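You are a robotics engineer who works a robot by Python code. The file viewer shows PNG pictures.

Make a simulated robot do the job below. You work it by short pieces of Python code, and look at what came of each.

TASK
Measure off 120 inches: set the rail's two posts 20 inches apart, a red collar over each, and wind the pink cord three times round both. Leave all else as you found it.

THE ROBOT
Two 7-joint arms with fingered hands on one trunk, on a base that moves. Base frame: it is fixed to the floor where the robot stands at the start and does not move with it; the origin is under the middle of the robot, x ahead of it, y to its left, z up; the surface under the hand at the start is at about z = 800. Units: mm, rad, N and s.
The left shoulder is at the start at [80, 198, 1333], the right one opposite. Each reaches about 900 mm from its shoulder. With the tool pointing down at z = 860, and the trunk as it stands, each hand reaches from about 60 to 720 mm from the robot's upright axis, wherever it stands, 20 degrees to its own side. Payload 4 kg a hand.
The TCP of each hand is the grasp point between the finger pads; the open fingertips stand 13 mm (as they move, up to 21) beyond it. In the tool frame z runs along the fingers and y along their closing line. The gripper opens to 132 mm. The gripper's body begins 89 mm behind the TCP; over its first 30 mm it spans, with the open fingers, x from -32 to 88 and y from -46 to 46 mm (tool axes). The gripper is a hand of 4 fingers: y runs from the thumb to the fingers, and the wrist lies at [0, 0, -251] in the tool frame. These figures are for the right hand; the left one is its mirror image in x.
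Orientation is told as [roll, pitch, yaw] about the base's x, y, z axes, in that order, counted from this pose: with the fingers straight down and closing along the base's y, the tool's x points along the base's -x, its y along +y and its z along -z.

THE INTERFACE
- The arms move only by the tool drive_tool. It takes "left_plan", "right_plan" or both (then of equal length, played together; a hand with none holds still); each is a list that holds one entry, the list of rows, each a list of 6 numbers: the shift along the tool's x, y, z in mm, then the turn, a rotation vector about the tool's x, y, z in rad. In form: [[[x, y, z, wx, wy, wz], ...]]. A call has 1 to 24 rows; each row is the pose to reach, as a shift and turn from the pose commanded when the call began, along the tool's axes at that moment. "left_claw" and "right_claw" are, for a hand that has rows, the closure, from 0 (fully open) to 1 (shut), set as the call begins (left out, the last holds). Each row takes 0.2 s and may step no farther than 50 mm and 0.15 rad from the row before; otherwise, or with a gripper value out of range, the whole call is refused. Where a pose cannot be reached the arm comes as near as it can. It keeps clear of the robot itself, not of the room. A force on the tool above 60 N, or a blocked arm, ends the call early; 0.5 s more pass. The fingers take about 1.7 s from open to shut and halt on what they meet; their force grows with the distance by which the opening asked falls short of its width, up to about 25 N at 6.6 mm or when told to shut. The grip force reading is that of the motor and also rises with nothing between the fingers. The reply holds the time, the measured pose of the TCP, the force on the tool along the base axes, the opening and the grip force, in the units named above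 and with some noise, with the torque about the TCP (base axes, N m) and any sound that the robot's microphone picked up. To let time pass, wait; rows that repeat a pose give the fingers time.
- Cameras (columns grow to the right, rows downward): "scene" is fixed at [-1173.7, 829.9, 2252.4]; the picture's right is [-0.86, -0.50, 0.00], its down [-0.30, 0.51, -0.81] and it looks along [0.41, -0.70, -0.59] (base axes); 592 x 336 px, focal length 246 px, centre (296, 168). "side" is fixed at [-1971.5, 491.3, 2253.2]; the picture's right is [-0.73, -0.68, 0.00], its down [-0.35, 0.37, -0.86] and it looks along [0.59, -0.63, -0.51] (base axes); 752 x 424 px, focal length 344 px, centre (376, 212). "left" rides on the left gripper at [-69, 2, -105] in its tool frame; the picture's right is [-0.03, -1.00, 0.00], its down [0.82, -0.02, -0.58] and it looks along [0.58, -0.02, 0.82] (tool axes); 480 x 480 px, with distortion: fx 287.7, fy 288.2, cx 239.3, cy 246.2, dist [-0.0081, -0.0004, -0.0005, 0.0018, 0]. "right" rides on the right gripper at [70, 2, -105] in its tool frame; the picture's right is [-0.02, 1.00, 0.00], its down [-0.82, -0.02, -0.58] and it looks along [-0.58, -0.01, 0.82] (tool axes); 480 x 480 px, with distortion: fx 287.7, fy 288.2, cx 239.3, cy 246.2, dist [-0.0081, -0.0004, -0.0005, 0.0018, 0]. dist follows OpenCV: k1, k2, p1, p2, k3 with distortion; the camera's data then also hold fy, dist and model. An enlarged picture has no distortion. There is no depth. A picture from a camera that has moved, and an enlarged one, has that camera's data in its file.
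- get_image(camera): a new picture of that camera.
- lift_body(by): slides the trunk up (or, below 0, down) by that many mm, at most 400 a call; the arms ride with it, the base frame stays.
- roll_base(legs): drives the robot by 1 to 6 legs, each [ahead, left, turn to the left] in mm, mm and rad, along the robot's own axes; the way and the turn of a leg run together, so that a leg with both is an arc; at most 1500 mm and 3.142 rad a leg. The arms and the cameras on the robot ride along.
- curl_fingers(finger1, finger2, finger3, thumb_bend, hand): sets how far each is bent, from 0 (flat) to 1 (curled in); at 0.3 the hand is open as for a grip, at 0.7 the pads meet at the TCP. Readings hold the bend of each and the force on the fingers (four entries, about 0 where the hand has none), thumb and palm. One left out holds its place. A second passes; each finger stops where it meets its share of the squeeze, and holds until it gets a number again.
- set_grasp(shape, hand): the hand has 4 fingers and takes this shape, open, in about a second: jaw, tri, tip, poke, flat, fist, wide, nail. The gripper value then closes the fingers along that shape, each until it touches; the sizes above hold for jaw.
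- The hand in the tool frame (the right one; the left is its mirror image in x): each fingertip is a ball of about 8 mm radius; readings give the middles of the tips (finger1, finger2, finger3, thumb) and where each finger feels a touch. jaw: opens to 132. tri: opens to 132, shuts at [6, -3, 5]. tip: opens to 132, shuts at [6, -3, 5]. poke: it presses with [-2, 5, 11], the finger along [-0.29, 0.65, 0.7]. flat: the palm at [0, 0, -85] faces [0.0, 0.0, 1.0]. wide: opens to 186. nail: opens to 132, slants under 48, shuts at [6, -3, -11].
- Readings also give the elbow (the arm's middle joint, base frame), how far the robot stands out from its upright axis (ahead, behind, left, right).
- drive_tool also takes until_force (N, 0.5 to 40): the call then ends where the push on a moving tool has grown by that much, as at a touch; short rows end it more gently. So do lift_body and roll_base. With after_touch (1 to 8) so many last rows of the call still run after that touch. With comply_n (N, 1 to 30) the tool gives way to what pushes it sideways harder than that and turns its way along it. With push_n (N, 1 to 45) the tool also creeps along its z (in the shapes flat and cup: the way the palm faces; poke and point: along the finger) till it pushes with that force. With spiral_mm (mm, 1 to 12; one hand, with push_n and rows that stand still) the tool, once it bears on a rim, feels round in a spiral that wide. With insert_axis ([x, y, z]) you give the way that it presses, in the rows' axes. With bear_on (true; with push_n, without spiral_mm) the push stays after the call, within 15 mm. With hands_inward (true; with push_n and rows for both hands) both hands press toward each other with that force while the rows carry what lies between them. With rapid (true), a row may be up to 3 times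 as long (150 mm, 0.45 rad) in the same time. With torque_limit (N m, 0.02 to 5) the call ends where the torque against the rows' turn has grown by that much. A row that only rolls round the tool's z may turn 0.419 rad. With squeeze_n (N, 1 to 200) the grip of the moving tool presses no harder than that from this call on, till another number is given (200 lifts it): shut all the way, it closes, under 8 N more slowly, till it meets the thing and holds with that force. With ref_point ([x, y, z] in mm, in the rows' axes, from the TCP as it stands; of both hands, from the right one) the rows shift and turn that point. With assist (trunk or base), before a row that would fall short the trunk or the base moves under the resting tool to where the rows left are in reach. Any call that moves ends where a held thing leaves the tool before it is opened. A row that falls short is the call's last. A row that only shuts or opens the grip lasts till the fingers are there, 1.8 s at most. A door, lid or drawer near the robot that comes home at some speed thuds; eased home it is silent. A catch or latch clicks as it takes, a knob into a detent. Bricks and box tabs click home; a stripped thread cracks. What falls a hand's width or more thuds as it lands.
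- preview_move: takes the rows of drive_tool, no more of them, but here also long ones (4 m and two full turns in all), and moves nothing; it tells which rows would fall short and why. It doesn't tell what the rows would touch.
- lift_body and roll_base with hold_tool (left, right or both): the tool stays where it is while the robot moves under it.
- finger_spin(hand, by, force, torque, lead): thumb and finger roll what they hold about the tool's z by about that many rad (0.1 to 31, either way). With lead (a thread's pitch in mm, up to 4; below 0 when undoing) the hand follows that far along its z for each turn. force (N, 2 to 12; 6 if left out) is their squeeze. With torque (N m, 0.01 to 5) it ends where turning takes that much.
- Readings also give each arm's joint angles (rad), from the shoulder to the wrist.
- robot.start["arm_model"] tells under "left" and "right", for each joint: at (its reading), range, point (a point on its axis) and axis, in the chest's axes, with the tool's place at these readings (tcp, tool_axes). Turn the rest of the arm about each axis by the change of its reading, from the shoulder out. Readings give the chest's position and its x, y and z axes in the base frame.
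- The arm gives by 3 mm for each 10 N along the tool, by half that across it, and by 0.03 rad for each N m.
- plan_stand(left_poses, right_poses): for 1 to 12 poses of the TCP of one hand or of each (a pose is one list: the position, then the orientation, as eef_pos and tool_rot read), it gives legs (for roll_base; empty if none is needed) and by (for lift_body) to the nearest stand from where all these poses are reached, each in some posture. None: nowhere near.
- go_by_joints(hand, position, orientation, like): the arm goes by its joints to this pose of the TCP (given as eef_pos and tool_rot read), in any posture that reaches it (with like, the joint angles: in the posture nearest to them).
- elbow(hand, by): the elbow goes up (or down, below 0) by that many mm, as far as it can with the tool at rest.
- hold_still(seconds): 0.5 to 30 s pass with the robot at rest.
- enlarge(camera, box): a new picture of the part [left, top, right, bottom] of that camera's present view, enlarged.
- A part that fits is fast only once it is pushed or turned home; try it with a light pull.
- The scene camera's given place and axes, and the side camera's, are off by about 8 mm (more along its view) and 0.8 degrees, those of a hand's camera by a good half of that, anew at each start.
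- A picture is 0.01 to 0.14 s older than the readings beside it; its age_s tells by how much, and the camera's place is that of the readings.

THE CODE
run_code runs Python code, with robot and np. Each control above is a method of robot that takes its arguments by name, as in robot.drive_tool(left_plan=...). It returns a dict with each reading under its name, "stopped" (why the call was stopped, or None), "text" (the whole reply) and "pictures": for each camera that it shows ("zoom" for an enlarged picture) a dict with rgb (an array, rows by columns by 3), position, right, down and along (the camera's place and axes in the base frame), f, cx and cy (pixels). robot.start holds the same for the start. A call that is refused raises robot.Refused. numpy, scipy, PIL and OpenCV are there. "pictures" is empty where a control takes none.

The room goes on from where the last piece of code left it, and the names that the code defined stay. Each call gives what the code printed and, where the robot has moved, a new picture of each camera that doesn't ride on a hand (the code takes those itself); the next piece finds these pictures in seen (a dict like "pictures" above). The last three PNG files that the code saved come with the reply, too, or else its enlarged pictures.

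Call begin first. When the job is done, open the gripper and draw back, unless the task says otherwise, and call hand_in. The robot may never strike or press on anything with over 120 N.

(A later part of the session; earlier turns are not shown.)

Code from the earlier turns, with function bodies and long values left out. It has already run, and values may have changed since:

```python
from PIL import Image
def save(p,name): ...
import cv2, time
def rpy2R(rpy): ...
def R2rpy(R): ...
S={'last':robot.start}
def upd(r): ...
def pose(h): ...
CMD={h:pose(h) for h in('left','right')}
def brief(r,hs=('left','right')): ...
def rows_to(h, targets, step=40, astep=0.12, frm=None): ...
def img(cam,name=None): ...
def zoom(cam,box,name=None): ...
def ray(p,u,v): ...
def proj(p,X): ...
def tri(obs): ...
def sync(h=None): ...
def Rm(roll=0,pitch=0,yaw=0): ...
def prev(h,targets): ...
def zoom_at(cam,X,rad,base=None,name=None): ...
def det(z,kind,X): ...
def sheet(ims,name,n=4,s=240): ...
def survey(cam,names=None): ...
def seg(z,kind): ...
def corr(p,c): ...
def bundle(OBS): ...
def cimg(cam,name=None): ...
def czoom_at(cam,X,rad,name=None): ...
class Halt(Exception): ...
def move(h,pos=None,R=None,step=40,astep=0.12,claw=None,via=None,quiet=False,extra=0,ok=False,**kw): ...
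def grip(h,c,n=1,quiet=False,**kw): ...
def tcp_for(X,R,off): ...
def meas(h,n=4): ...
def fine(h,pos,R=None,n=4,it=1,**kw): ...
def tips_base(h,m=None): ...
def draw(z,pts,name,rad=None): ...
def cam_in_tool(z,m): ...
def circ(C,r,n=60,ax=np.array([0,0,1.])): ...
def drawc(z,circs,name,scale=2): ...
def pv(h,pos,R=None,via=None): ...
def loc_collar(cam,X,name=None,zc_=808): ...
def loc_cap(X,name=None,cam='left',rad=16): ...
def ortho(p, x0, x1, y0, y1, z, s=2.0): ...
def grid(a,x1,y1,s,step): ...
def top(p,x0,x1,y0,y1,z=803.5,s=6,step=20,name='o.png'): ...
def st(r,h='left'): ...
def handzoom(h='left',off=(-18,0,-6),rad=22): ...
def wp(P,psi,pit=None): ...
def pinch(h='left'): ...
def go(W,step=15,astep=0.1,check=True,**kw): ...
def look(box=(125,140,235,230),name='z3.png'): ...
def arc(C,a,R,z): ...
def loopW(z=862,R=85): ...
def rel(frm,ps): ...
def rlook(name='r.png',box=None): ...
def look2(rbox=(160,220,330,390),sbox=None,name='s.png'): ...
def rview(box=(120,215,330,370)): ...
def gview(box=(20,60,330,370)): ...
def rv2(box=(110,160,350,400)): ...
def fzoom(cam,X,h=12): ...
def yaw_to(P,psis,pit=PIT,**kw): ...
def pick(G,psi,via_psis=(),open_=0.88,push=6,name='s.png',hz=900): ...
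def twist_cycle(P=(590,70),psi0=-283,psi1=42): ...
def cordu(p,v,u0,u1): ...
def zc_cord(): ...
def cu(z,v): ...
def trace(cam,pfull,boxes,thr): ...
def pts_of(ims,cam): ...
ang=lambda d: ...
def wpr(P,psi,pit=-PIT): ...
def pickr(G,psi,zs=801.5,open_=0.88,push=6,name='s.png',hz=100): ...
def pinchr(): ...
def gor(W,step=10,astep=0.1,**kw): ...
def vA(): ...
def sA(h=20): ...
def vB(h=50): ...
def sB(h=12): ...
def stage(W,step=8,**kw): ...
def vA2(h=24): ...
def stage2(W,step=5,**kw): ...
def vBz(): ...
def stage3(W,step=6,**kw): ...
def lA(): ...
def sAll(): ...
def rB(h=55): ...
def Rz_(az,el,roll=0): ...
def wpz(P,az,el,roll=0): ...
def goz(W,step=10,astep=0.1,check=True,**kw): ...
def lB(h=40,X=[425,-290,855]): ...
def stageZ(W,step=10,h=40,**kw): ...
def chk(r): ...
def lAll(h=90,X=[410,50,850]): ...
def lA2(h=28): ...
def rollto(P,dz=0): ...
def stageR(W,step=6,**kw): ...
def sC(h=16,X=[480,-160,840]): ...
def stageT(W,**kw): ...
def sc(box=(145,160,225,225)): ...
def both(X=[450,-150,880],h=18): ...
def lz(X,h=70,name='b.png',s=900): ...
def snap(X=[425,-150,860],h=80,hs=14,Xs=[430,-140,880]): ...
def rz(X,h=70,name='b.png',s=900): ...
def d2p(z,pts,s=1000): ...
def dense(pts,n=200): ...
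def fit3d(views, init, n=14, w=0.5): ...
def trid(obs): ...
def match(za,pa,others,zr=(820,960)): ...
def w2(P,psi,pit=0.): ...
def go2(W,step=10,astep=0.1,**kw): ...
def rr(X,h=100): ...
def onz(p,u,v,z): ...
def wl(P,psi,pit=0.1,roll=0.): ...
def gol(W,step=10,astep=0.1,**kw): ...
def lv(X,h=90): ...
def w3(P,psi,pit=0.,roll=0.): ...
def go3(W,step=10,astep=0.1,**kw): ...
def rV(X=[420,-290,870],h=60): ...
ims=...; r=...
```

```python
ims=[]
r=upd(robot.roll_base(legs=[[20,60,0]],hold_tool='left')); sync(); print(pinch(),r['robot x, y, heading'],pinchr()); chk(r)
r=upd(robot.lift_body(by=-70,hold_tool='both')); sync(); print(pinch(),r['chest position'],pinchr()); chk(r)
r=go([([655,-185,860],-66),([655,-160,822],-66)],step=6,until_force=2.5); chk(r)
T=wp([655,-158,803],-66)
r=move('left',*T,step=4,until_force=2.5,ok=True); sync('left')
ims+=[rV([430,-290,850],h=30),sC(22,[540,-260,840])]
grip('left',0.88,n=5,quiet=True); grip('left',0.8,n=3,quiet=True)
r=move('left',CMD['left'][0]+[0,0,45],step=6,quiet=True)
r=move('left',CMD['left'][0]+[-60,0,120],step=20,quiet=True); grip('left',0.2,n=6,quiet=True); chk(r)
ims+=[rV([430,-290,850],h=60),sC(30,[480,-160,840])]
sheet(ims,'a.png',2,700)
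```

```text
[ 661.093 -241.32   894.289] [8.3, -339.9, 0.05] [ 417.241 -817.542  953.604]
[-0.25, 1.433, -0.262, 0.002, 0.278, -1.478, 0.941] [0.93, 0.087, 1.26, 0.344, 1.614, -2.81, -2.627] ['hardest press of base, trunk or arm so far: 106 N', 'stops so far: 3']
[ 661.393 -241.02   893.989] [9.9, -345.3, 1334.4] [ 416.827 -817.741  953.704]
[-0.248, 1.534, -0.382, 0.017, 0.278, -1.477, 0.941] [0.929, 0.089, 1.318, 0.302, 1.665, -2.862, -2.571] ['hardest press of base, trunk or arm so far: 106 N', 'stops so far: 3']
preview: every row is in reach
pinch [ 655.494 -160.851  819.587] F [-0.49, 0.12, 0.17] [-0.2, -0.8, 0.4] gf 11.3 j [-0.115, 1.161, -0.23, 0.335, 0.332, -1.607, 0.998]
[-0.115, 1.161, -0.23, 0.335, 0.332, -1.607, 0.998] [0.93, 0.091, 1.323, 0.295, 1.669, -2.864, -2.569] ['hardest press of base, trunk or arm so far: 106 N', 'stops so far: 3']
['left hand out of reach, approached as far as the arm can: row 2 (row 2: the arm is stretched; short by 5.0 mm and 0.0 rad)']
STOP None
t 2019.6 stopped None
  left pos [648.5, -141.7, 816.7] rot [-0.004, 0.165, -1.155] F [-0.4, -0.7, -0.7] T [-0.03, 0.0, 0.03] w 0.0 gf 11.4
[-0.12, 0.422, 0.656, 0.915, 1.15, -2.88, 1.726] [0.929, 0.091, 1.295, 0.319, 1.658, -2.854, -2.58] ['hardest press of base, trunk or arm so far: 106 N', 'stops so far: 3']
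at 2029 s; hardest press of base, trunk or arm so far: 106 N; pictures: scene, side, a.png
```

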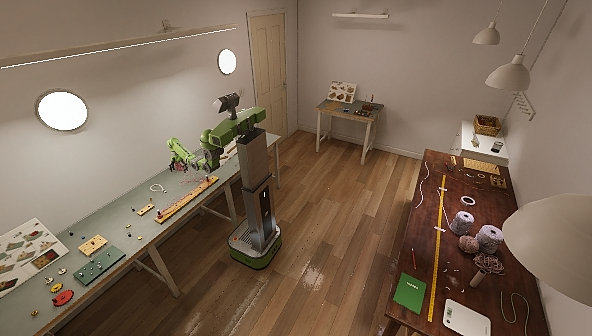

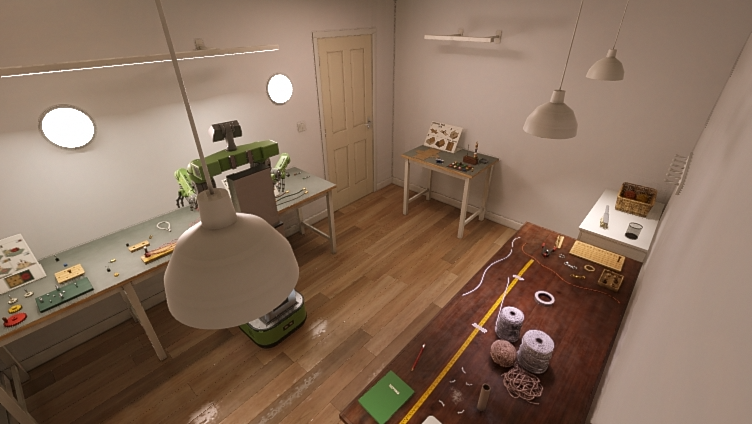

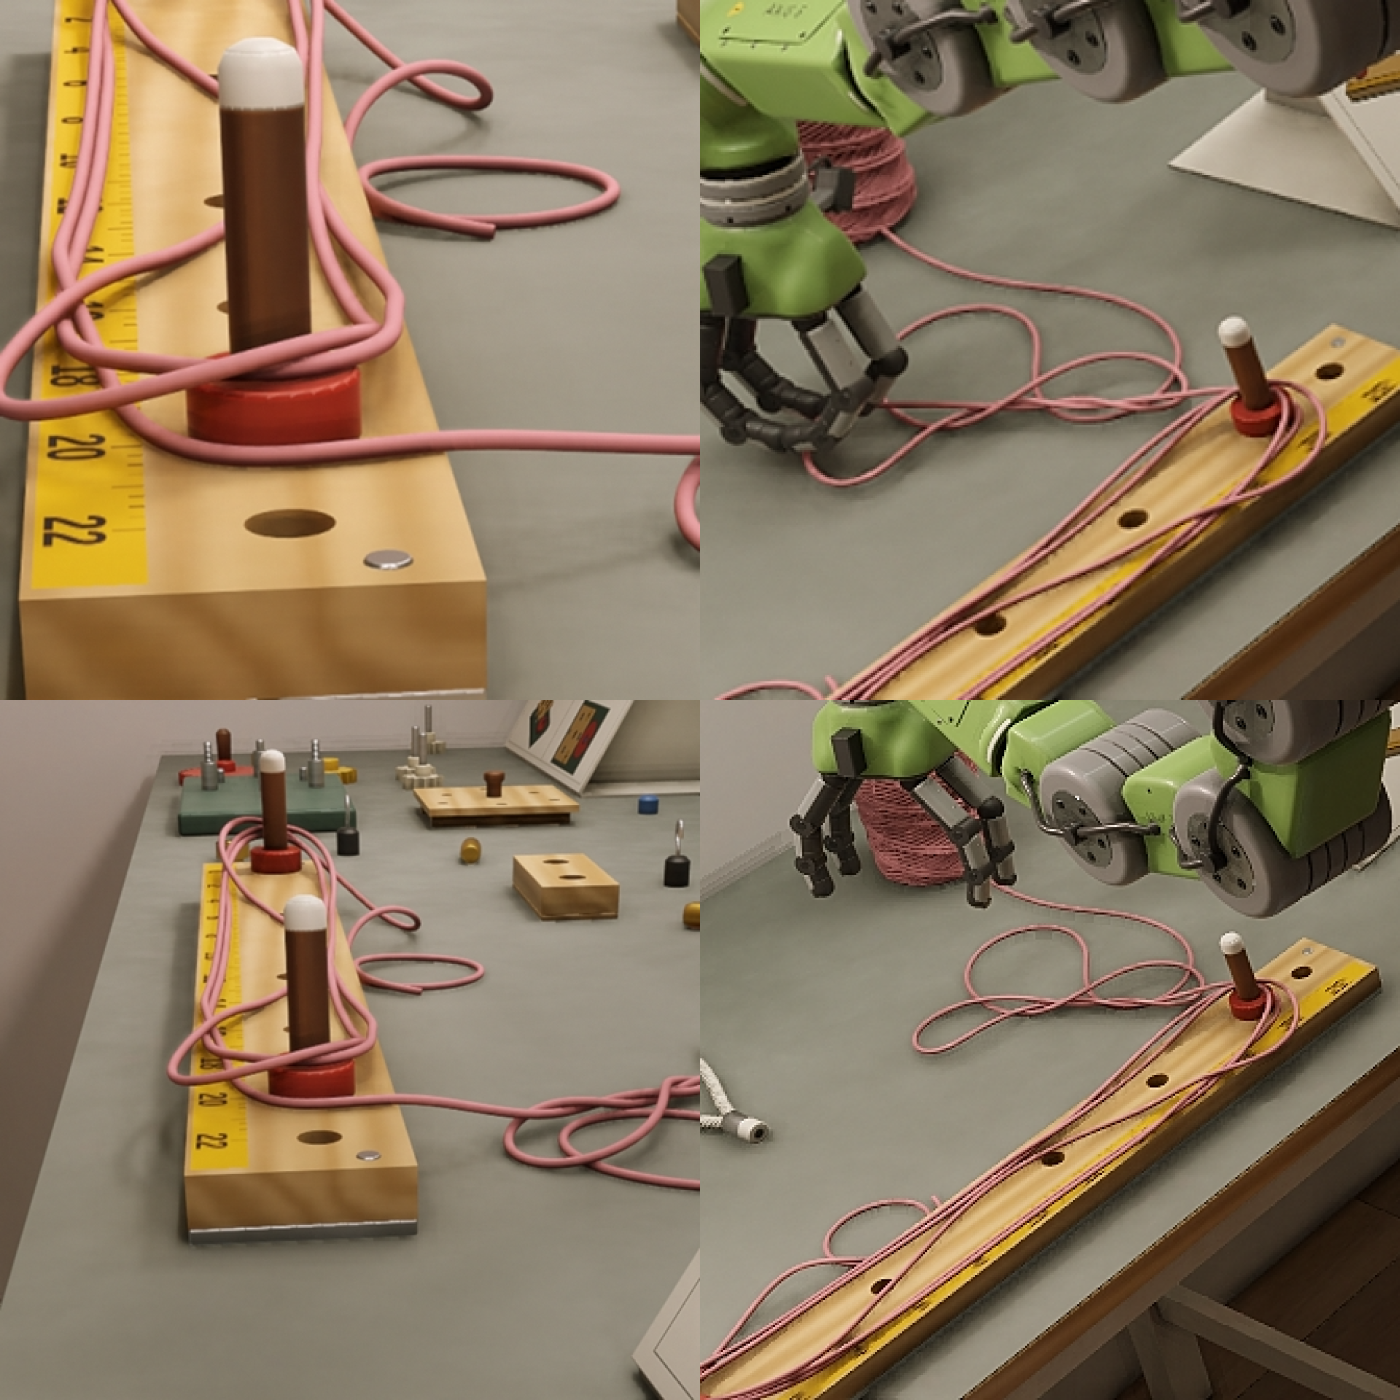

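```python
r=go([([560,-100,1000],-120,0.1)],step=20,astep=0.14); chk(r)
r=upd(robot.roll_base(legs=[[-110,130,0]])); sync(); print(pinch(),r['robot x, y, heading'],pinchr()); chk(r)
r=go([([470,40,990],-180,-0.1)],step=20,astep=0.14); chk(r)
p=cimg('left'); top(p,380,580,-120,220,z=805,s=3.5,step=20,name='a.png')
zl1=lz([470,30,810],110,'b.png',1000)
```

```text
preview: every row is in reach
pinch [558.173 -99.443 999.85 ] F [0.18, 0.16, 0.59] [0.2, 0.2, -0.3] gf 0.1 j [0.026, 0.257, 0.719, 1.154, 1.227, -2.883, 0.667]
[0.026, 0.257, 0.719, 1.154, 1.227, -2.883, 0.667] [0.929, 0.093, 1.271, 0.339, 1.651, -2.845, -2.587] ['hardest press of base, trunk or arm so far: 106 N', 'stops so far: 3']
[440.858  24.3   999.972] [-109.7, -220.5, 0.052] [ 299.983 -691.548  955.822]
[0.026, 0.257, 0.721, 1.154, 1.227, -2.883, 0.67] [0.929, 0.093, 1.271, 0.339, 1.649, -2.845, -2.587] ['hardest press of base, trunk or arm so far: 106 N', 'stops so far: 3']
preview: every row is in reach
pinch [470.602  39.18  989.711] F [0.2, 0.16, 0.1] [0.0, 0.2, 0.1] gf 0.1 j [0.051, 0.625, 0.396, 0.946, 1.309, -2.889, -0.354]
[0.051, 0.625, 0.396, 0.946, 1.309, -2.889, -0.354] [0.93, 0.091, 1.274, 0.339, 1.651, -2.847, -2.588] ['hardest press of base, trunk or arm so far: 106 N', 'stops so far: 3']
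at 2035 s; hardest press of base, trunk or arm so far: 106 N; pictures: scene, side, a.png, b.png
```

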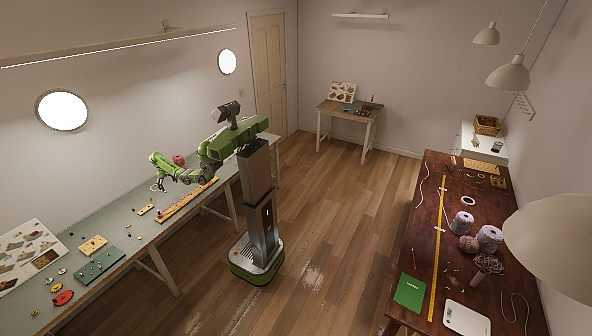

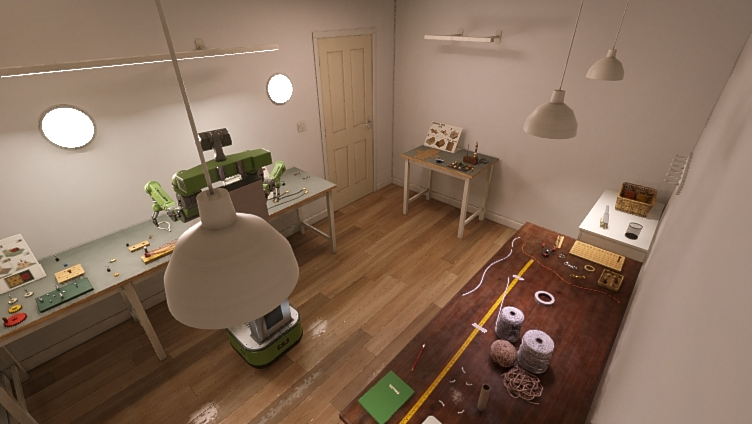

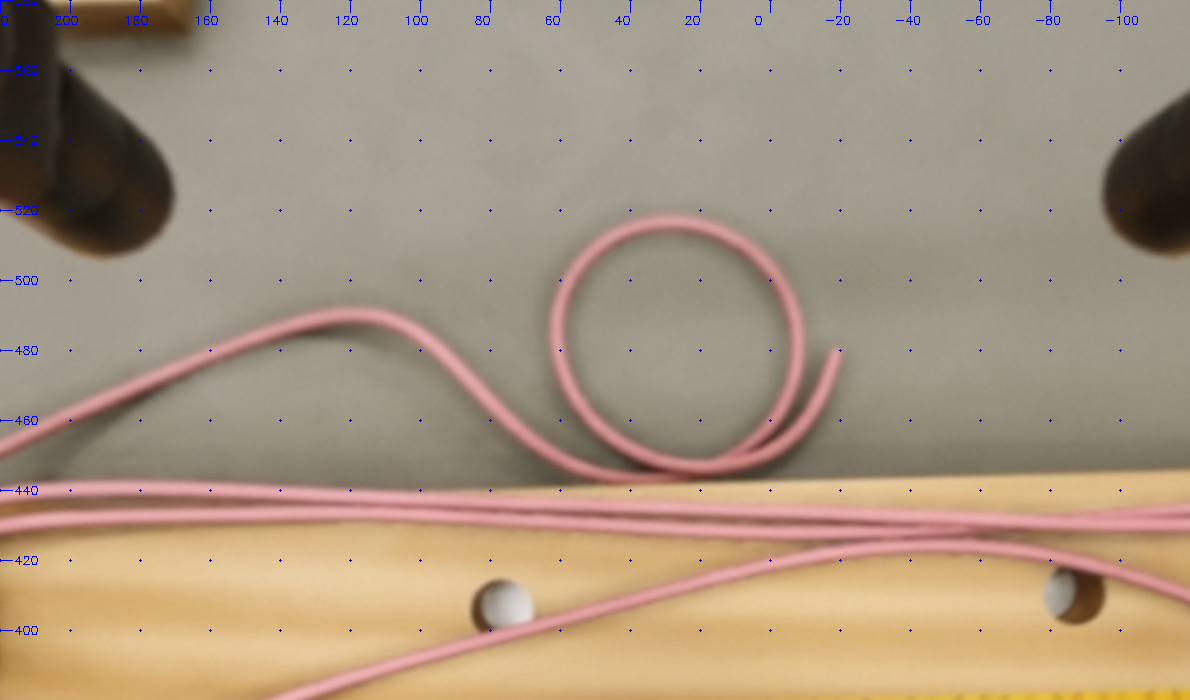

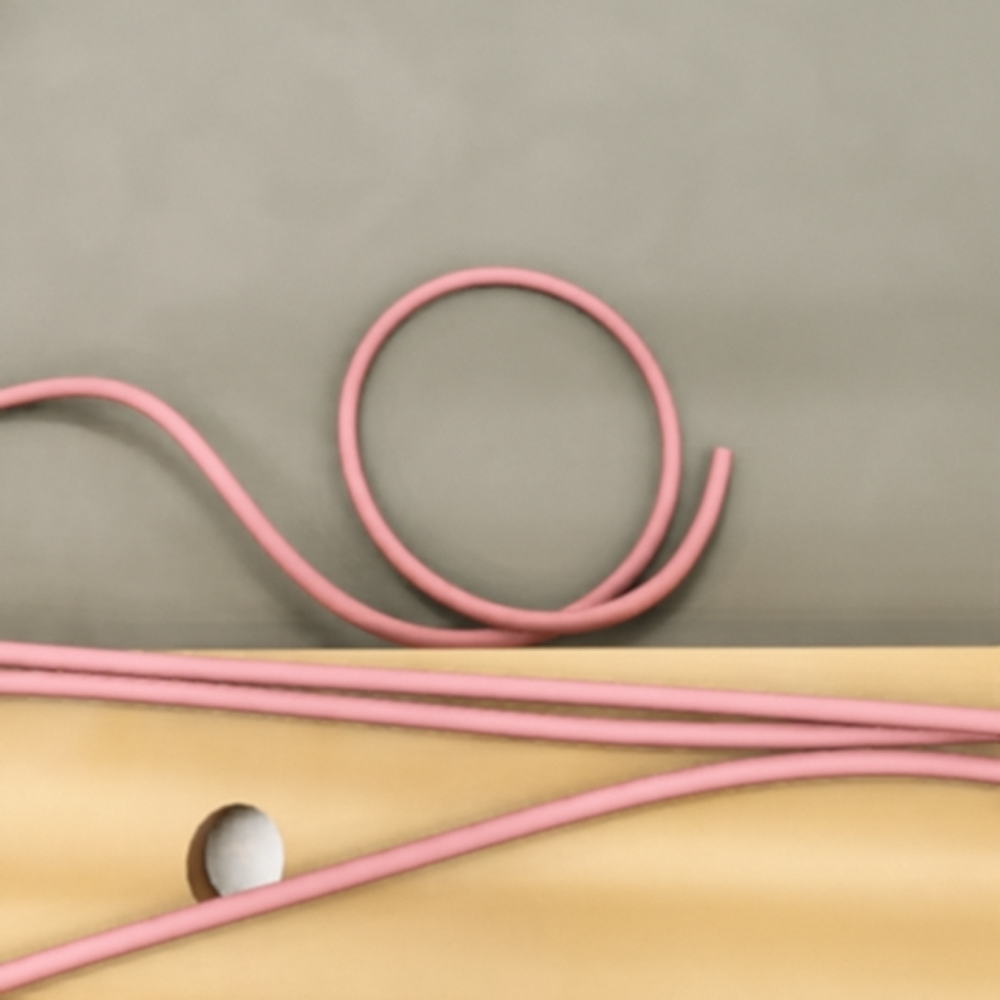

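```python
r=go([([420,150,990],-230,0.1)],step=20,astep=0.14); chk(r)
r=upd(robot.roll_base(legs=[[30,160,0]])); sync(); print(pinch(),r['robot x, y, heading'],pinchr()); chk(r)
r=go([([420,330,960],-268,0.35)],step=20,astep=0.14); chk(r)
r=gor([([420,-300,980],60,-0.2),([480,40,940],0,-0.16)],step=25,astep=0.14,claw=0.2); chk(r)
p=cimg('right'); top(p,420,560,-40,140,z=804,s=5,step=20,name='a.png')
```

```text
preview: every row is in reach
pinch [420.797 150.894 989.977] F [-0.42, 0.19, 0.08] [0.7, 1.2, -0.1] gf 0.0 j [0.314, 0.283, 0.658, 1.168, 1.428, -2.882, -1.443]
[0.314, 0.283, 0.658, 1.168, 1.428, -2.882, -1.443] [0.929, 0.093, 1.271, 0.339, 1.649, -2.845, -2.587] ['hardest press of base, trunk or arm so far: 106 N', 'stops so far: 3']
[443.197 314.32  988.912] [-90.0, -59.1, 0.052] [ 322.854 -529.847  954.522]
[0.314, 0.283, 0.661, 1.164, 1.428, -2.883, -1.44] [0.929, 0.093, 1.272, 0.339, 1.649, -2.845, -2.587] ['hardest press of base, trunk or arm so far: 106 N', 'stops so far: 3']
preview: every row is in reach
pinch [418.603 325.481 959.705] F [0.14, 0.42, 0.17] [0.4, 0.6, 0.4] gf 0.1 j [0.475, 0.227, 0.827, 0.871, 1.665, -2.883, -2.175]
[0.475, 0.227, 0.827, 0.871, 1.665, -2.883, -2.175] [0.929, 0.093, 1.271, 0.339, 1.649, -2.845, -2.587] ['hardest press of base, trunk or arm so far: 106 N', 'stops so far: 3']
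preview: every row is in reach
pinchr [480.843  39.944 939.843] F [0.2, 0.02, 0.12] gf 0.0 j [-0.515, 0.379, 1.021, 0.271, 0.503, -1.861, -0.419]
[0.476, 0.223, 0.829, 0.874, 1.67, -2.882, -2.175] [-0.515, 0.379, 1.021, 0.271, 0.503, -1.861, -0.419] ['hardest press of base, trunk or arm so far: 106 N', 'stops so far: 3']
at 2048 s; hardest press of base, trunk or arm so far: 106 N; pictures: scene, side, a.png
```

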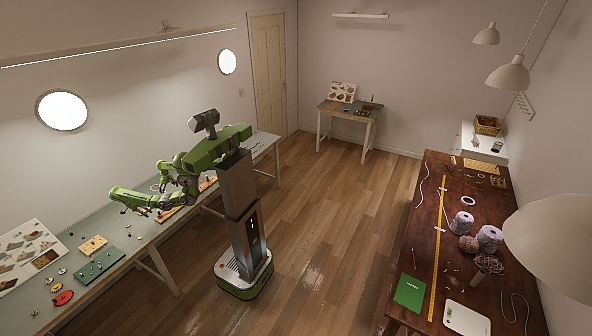

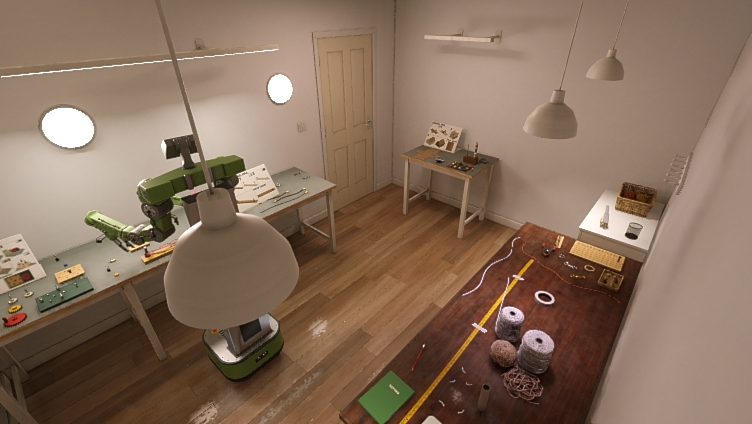

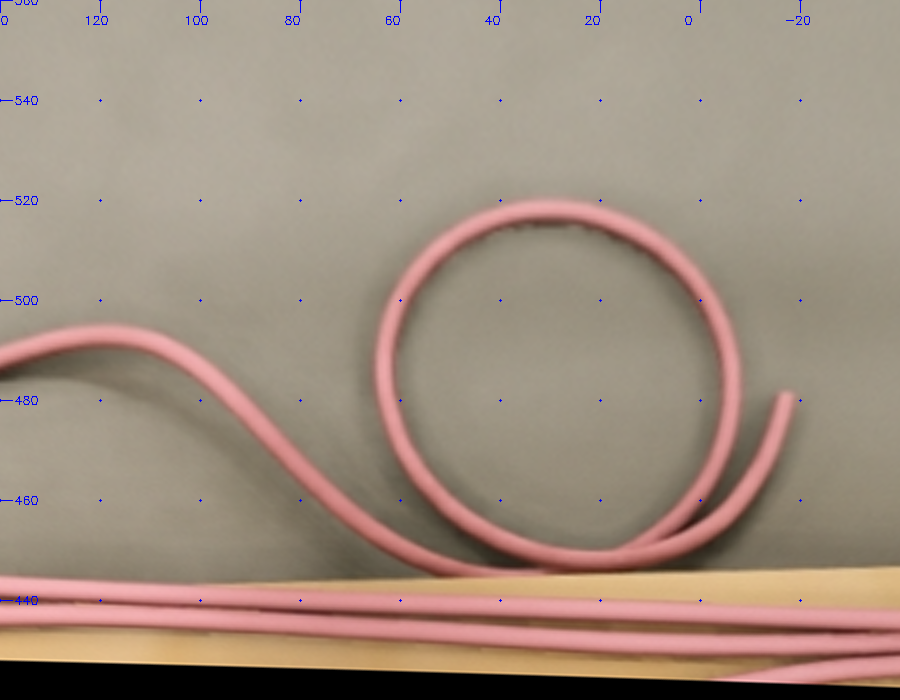

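```python
pickr([486,63],0); chk(S['last'])
a=lAll(80,[440,150,850]); Image.fromarray(cv2.resize(a,(800,800),interpolation=cv2.INTER_CUBIC)).save('a.png')
```

```text
preview: every row is in reach
t 2057.5 stopped None
  right pos [506.9, 62.0, 800.7] rot [0.001, -0.157, 0.001] F [-0.2, 0.3, 4.8] T [0.03, 0.11, -0.01] w 15.9 gf 0.0
t 2060.3 stopped None
  right pos [506.6, 61.7, 800.0] rot [0.002, -0.161, 0.003] F [0.5, 1.1, 5.3] T [0.03, 0.14, 0.03] w 0.0 gf 5.1
t 2064.0 stopped None
  right pos [503.5, 61.9, 813.7] rot [-0.002, -0.16, 0.003] F [0.1, -0.3, -0.6] T [0.01, -0.03, -0.02] w 0.0 gf 10.8
[[17.5, 6.3, -9.9], [-18.5, 6.8, -10.1], [-18.4, -5.0, -9.8], [19.2, -6.1, -9.8]]
[0.476, 0.208, 0.888, 0.829, 1.674, -2.885, -2.171] [-0.545, 0.611, 0.456, 0.344, 0.346, -1.515, -0.511] ['hardest press of base, trunk or arm so far: 106 N', 'stops so far: 3']
at 2064 s; hardest press of base, trunk or arm so far: 106 N; pictures: scene, side, s.png, a.png
```

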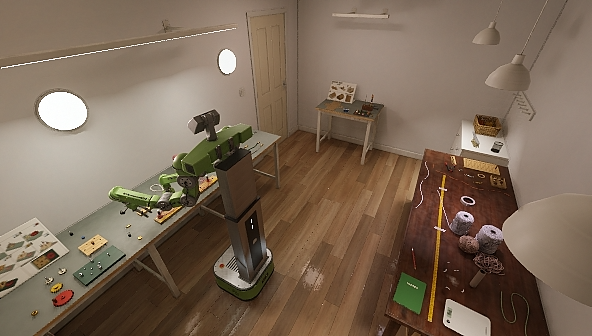

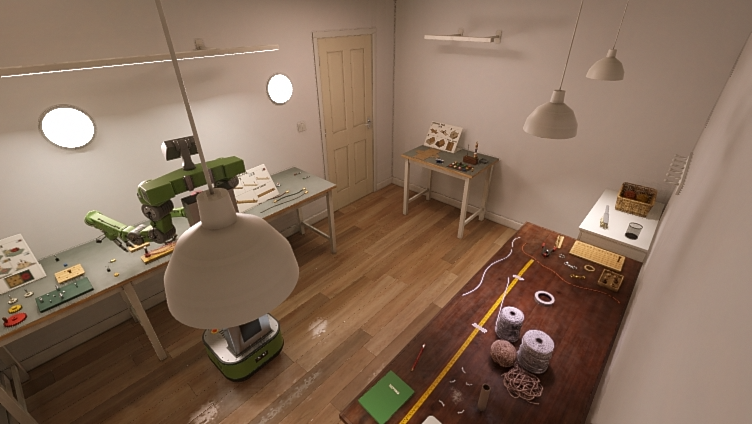

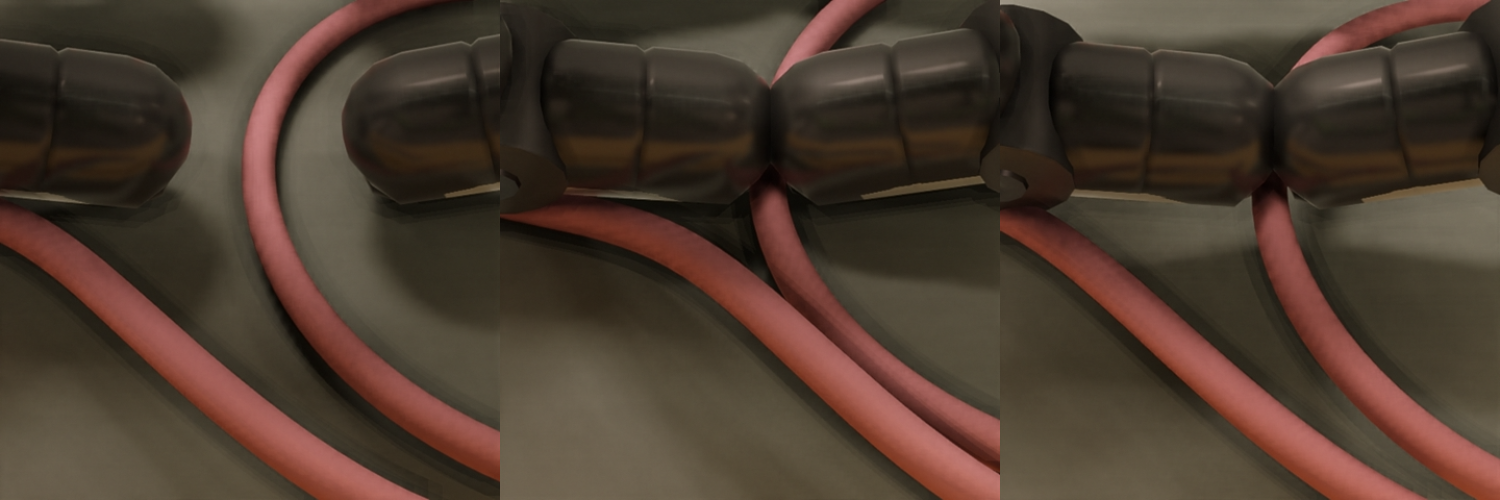

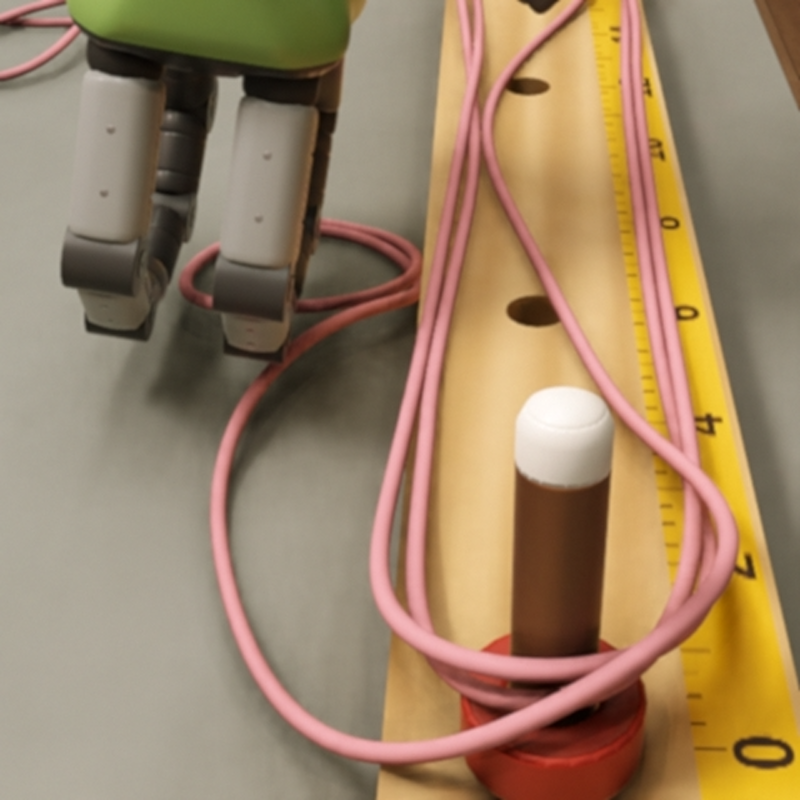

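```python
W=[([490,60,850],0)]
for al in (225,180,135,90,45):
    a=np.radians(al); phi=np.radians(270-al)
    W.append(([496-33*np.cos(a),25-33*phi-33*np.sin(a),850],al-270))
W[-1]=(W[-1][0],-220)
r=gor(W,step=10,astep=0.1); chk(r)
ims=[lAll(110,[440,100,850]),sC(24,[470,-80,840])]
sheet(ims,'a.png',2,700)
```

```text
preview: every row is in reach
['right hand out of reach, approached as far as the arm can: row 19 (row 19: joint 4, 7 at its end (1 is at the shoulder); short by 3.0 mm and 0.087 rad)']
STOP None
t 2073.7 stopped None
  right pos [459.2, -116.5, 847.6] rot [-0.007, -0.164, 2.52] F [-0.2, -0.8, -0.2] T [-0.01, 0.03, 0.01] w 0.0 gf 11.1
Traceback (most recent call last):
  File "code284", line 6, in <module>
    r=gor(W,step=10,astep=0.1); chk(r)
  File "code127", line 6, in gor
    r=move('right',T[-1][0],T[-1][1],via=T[:-1],step=step,astep=astep,quiet=True,extra=2,**kw)
  File "code14", line 19, in move
    if bad and not ok: raise Halt(r['stopped'])
                       ^^^^^^^^^^^^^^^^^^^^^^^^
Halt: None
at 2074 s; hardest press of base, trunk or arm so far: 106 N; pictures: scene, side
```

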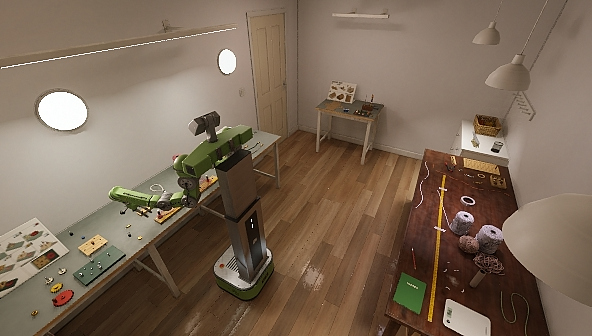

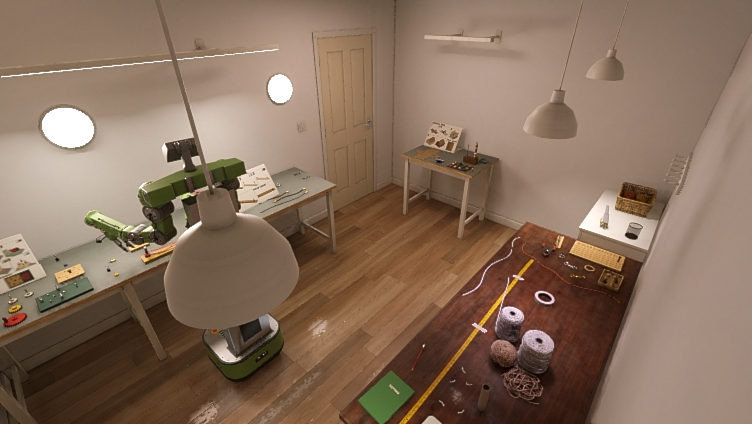

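```python
sync(); chk(S['last']); print(pinchr())
ims=[lAll(110,[440,100,850]),cimg('right')['rgb'][::-1,::-1].copy()]
sheet(ims,'a.png',2,700)
```

```text
[0.478, 0.19, 0.983, 0.747, 1.651, -2.862, -2.196] [-0.169, 0.176, 1.218, 0.065, 0.735, -1.897, 3.014] ['hardest press of base, trunk or arm so far: 106 N', 'stops so far: 3']
[ 474.601 -127.575  849.529]
at 2074 s; hardest press of base, trunk or arm so far: 106 N; pictures: a.png
```

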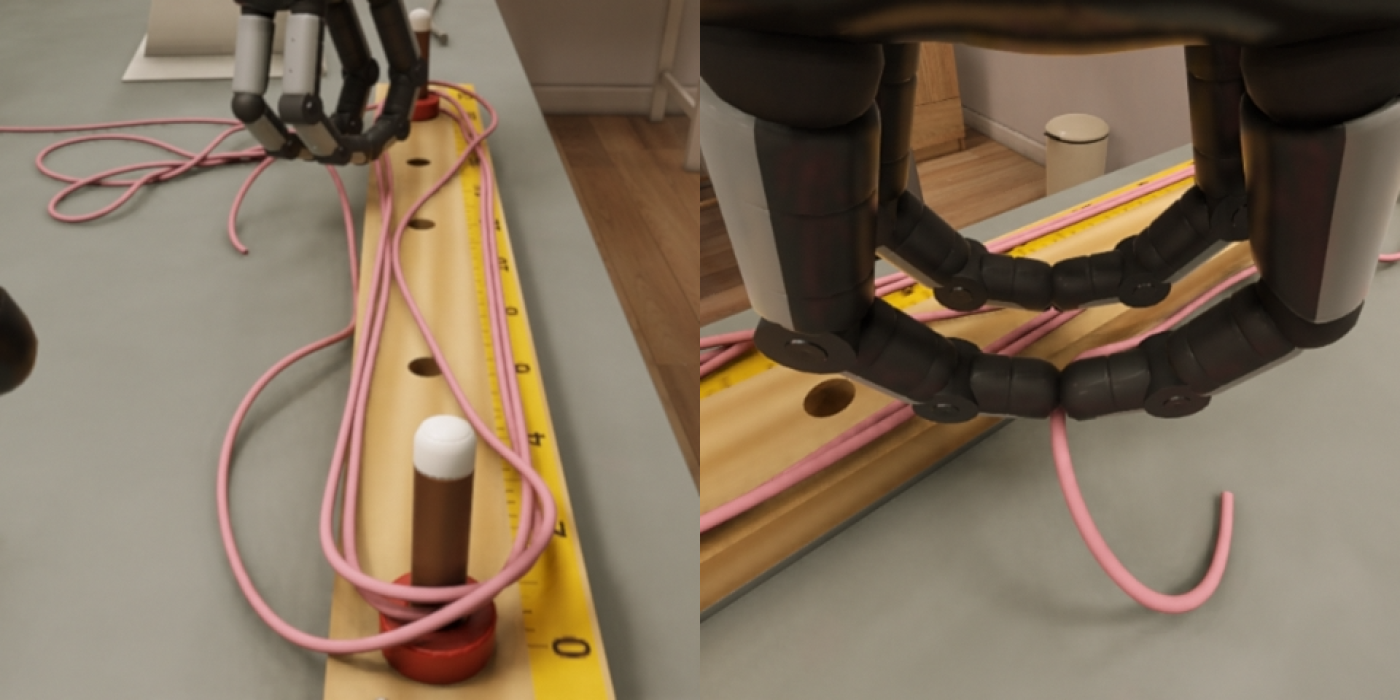

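```python
ims=[]
def rollw(dx,dy,**kw):
    th=S['last']['robot x, y, heading'][2]; c,s=np.cos(th),np.sin(th)
    r=upd(robot.roll_base(legs=[[float(c*dx+s*dy),float(-s*dx+c*dy),0.]],**kw)); sync()
    print(r['stopped'],r['robot x, y, heading'],'L',pinch().round(),'R',pinchr().round(),'F',r['right_force']); return r
for d in ((10,-55),(10,-45)):
    r=rollw(*d,hold_tool='left'); ims+=[lAll(110,[420,100,850]),lAll(30,[404,228,860])]
chk(r)
sheet(ims,'a.png',2,700)
```

```text
None [-81.8, -112.8, 0.054] L [419. 328. 959.] R [ 483. -183.  848.] F [0.1, -0.2, 0.2]
None [-71.8, -159.6, 0.052] L [418. 330. 958.] R [ 494. -227.  850.] F [0.5, -0.4, -0.6]
[0.658, 0.431, 0.766, 0.667, 1.625, -2.876, -2.386] [-0.169, 0.176, 1.218, 0.066, 0.735, -1.897, 3.014] ['hardest press of base, trunk or arm so far: 106 N', 'stops so far: 3']
at 2078 s; hardest press of base, trunk or arm so far: 106 N; pictures: scene, side, a.png
```

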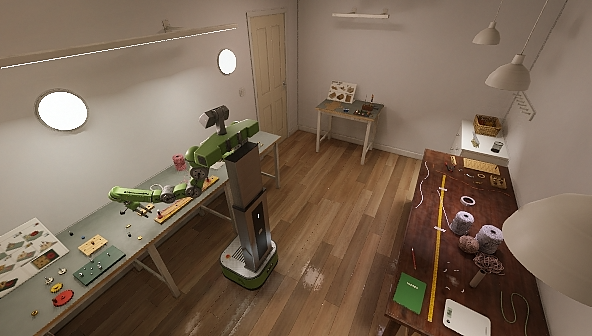

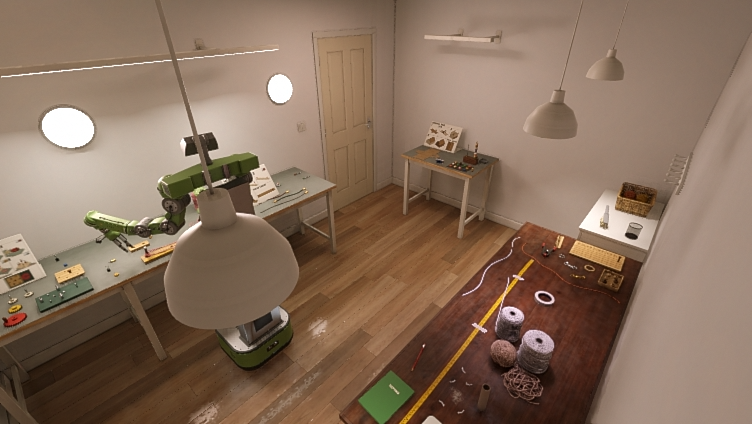

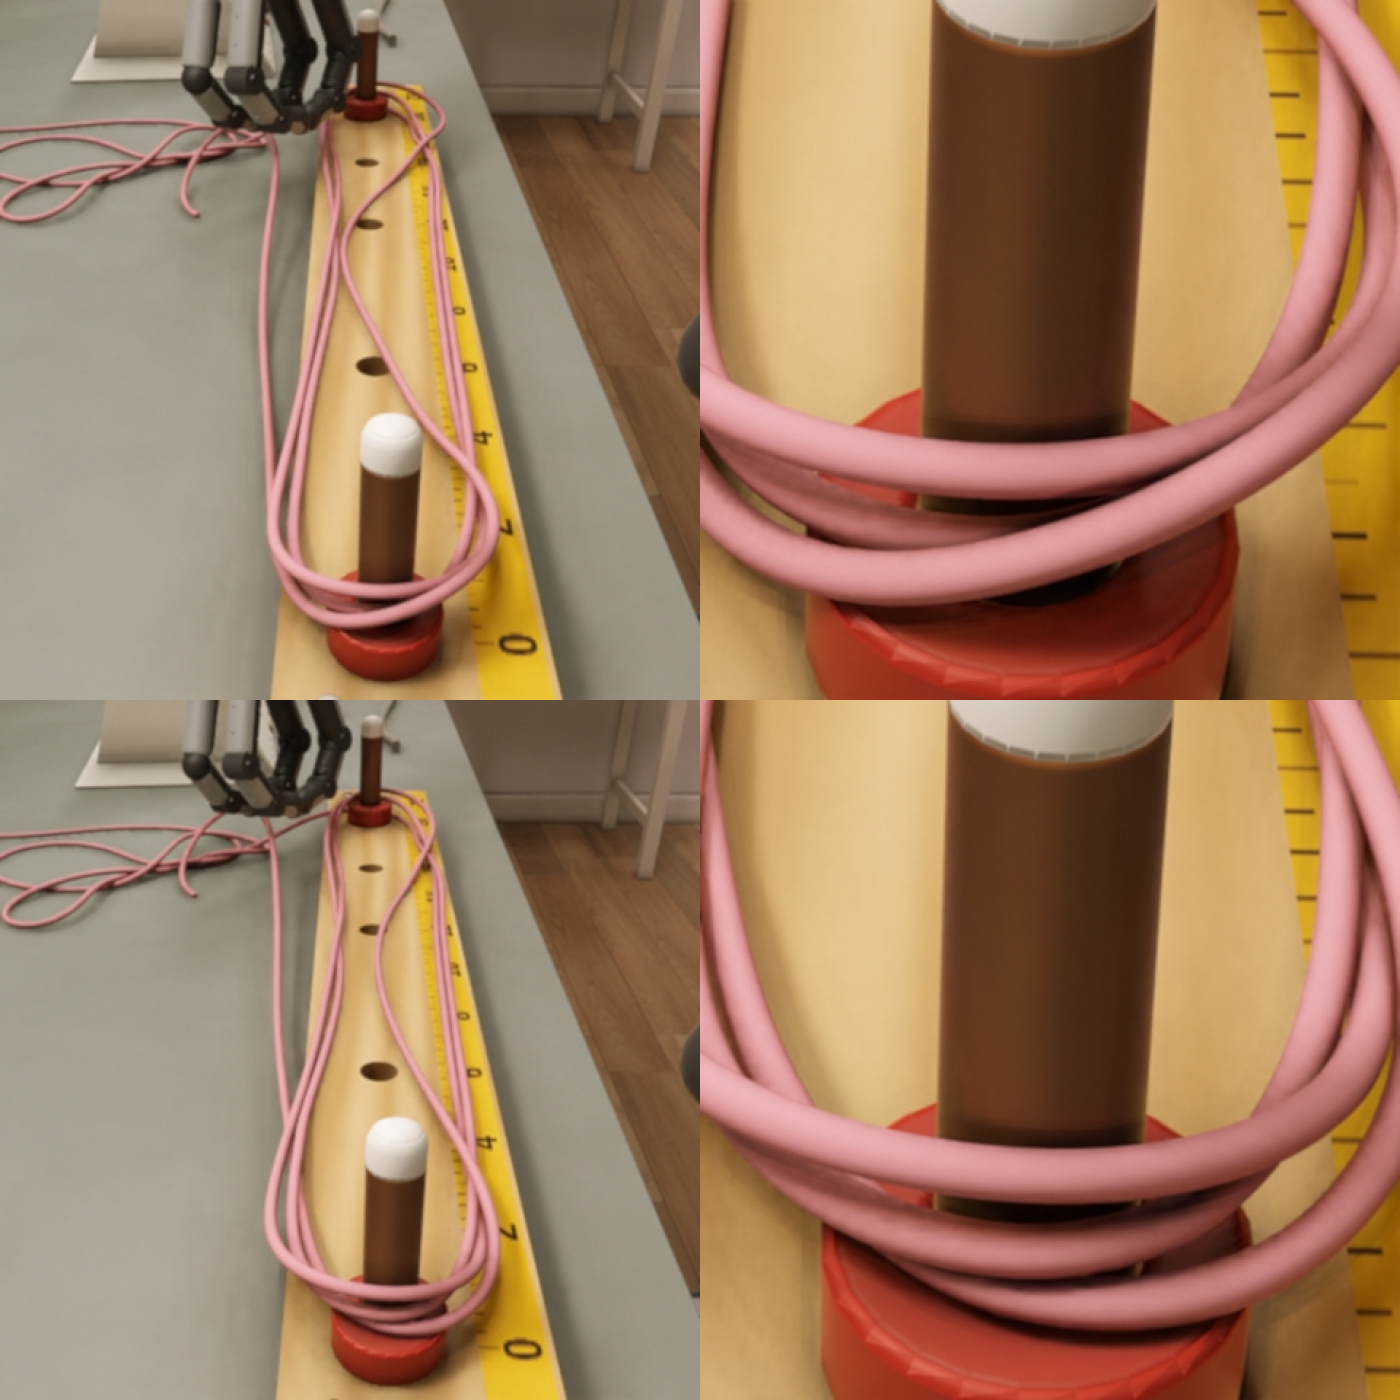

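```python
ims=[]
for d in ((6,-22),(2,-20)):
    r=rollw(*d,hold_tool='left'); r=upd(robot.hold_still(seconds=0.6)); print(r['right_mean force']); ims+=[lAll(110,[420,100,850]),lAll(30,[404,228,860])]
chk(r)
sheet(ims,'a.png',2,700)
```

```text
None [-60.5, -183.0, 0.05] L [420. 328. 960.] R [ 501. -249.  849.] F [0.9, -0.1, -0.5]
[-0.03, -0.01, -0.13]
None [-64.1, -202.6, 0.054] L [418. 330. 958.] R [ 503. -268.  849.] F [0.1, 0.7, 0.1]
[-0.11, 0.46, -0.2]
[0.723, 0.579, 0.595, 0.663, 1.58, -2.848, -2.489] [-0.169, 0.176, 1.218, 0.066, 0.735, -1.897, 3.014] ['hardest press of base, trunk or arm so far: 106 N', 'stops so far: 3']
at 2082 s; hardest press of base, trunk or arm so far: 106 N; pictures: scene, side, a.png
```

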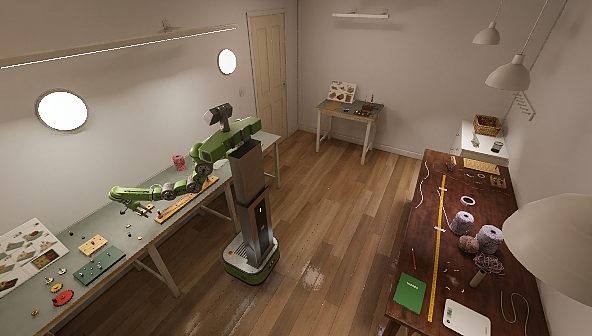

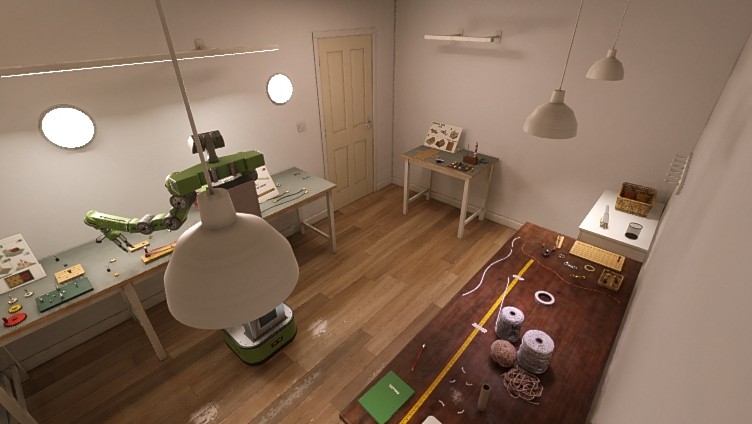

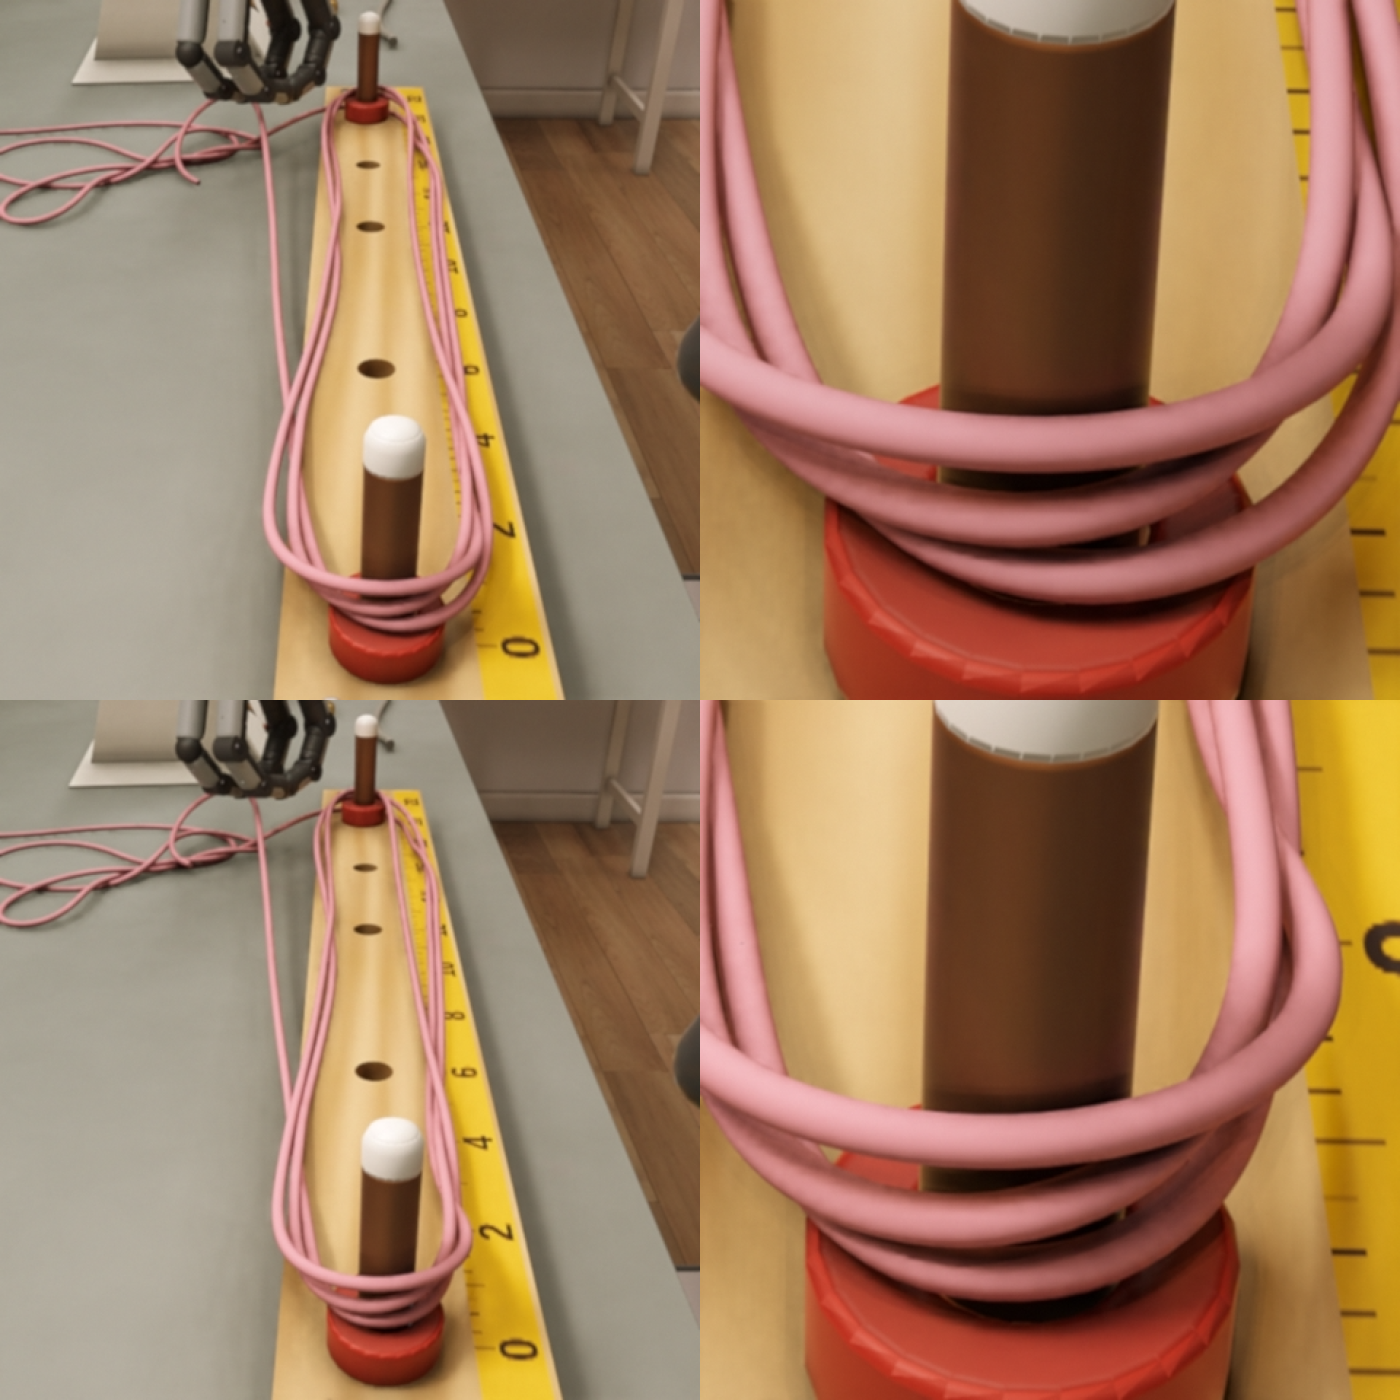

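```python
p0,R0=CMD['right']
r=move('right',p0+[0,4,-22],step=4,until_force=3,ok=True); sync('right'); print(pinchr())
ims=[lAll(60,[480,-230,830])]
grip('right',0.88,n=5,quiet=True); r=upd(robot.hold_still(seconds=1)); ims+=[lAll(60,[480,-230,830])]
grip('right',0.75,n=3,quiet=True)
r=move('right',CMD['right'][0]+[0,0,35],step=5,quiet=True); ims+=[lAll(60,[480,-230,830])]
r=move('right',CMD['right'][0]+[0,0,70],step=12,quiet=True); r=upd(robot.hold_still(seconds=2)); ims+=[lAll(110,[420,100,850])]
chk(r)
sheet(ims,'a.png',2,700)
```

```text
t 2083.4 stopped None
  right pos [488.6, -253.6, 825.2] rot [-0.007, -0.163, 2.521] F [0.5, -0.4, 0.1] T [0.01, -0.01, 0.02] w 0.0 gf 10.5
[ 482.956 -235.96   829.733]
['right hand out of reach, approached as far as the arm can: row 7 (row 7: joint 4, 7 at its end (1 is at the shoulder); short by 7.0 mm and 0.017 rad)']
STOP None
t 2089.2 stopped None
  right pos [494.3, -256.3, 853.5] rot [-0.016, -0.158, 2.531] F [-0.5, 0.4, 0.5] T [0.0, 0.01, 0.0] w 30.9 gf 0.0
Traceback (most recent call last):
  File "code288", line 6, in <module>
    r=move('right',CMD['right'][0]+[0,0,35],step=5,quiet=True); ims+=[lAll(60,[480,-230,830])]
  File "code14", line 19, in move
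    if bad and not ok: raise Halt(r['stopped'])
                       ^^^^^^^^^^^^^^^^^^^^^^^^
Halt: None
at 2089 s; hardest press of base, trunk or arm so far: 106 N; pictures: scene, side, 3152_zoom.png, 3156_zoom.png
```

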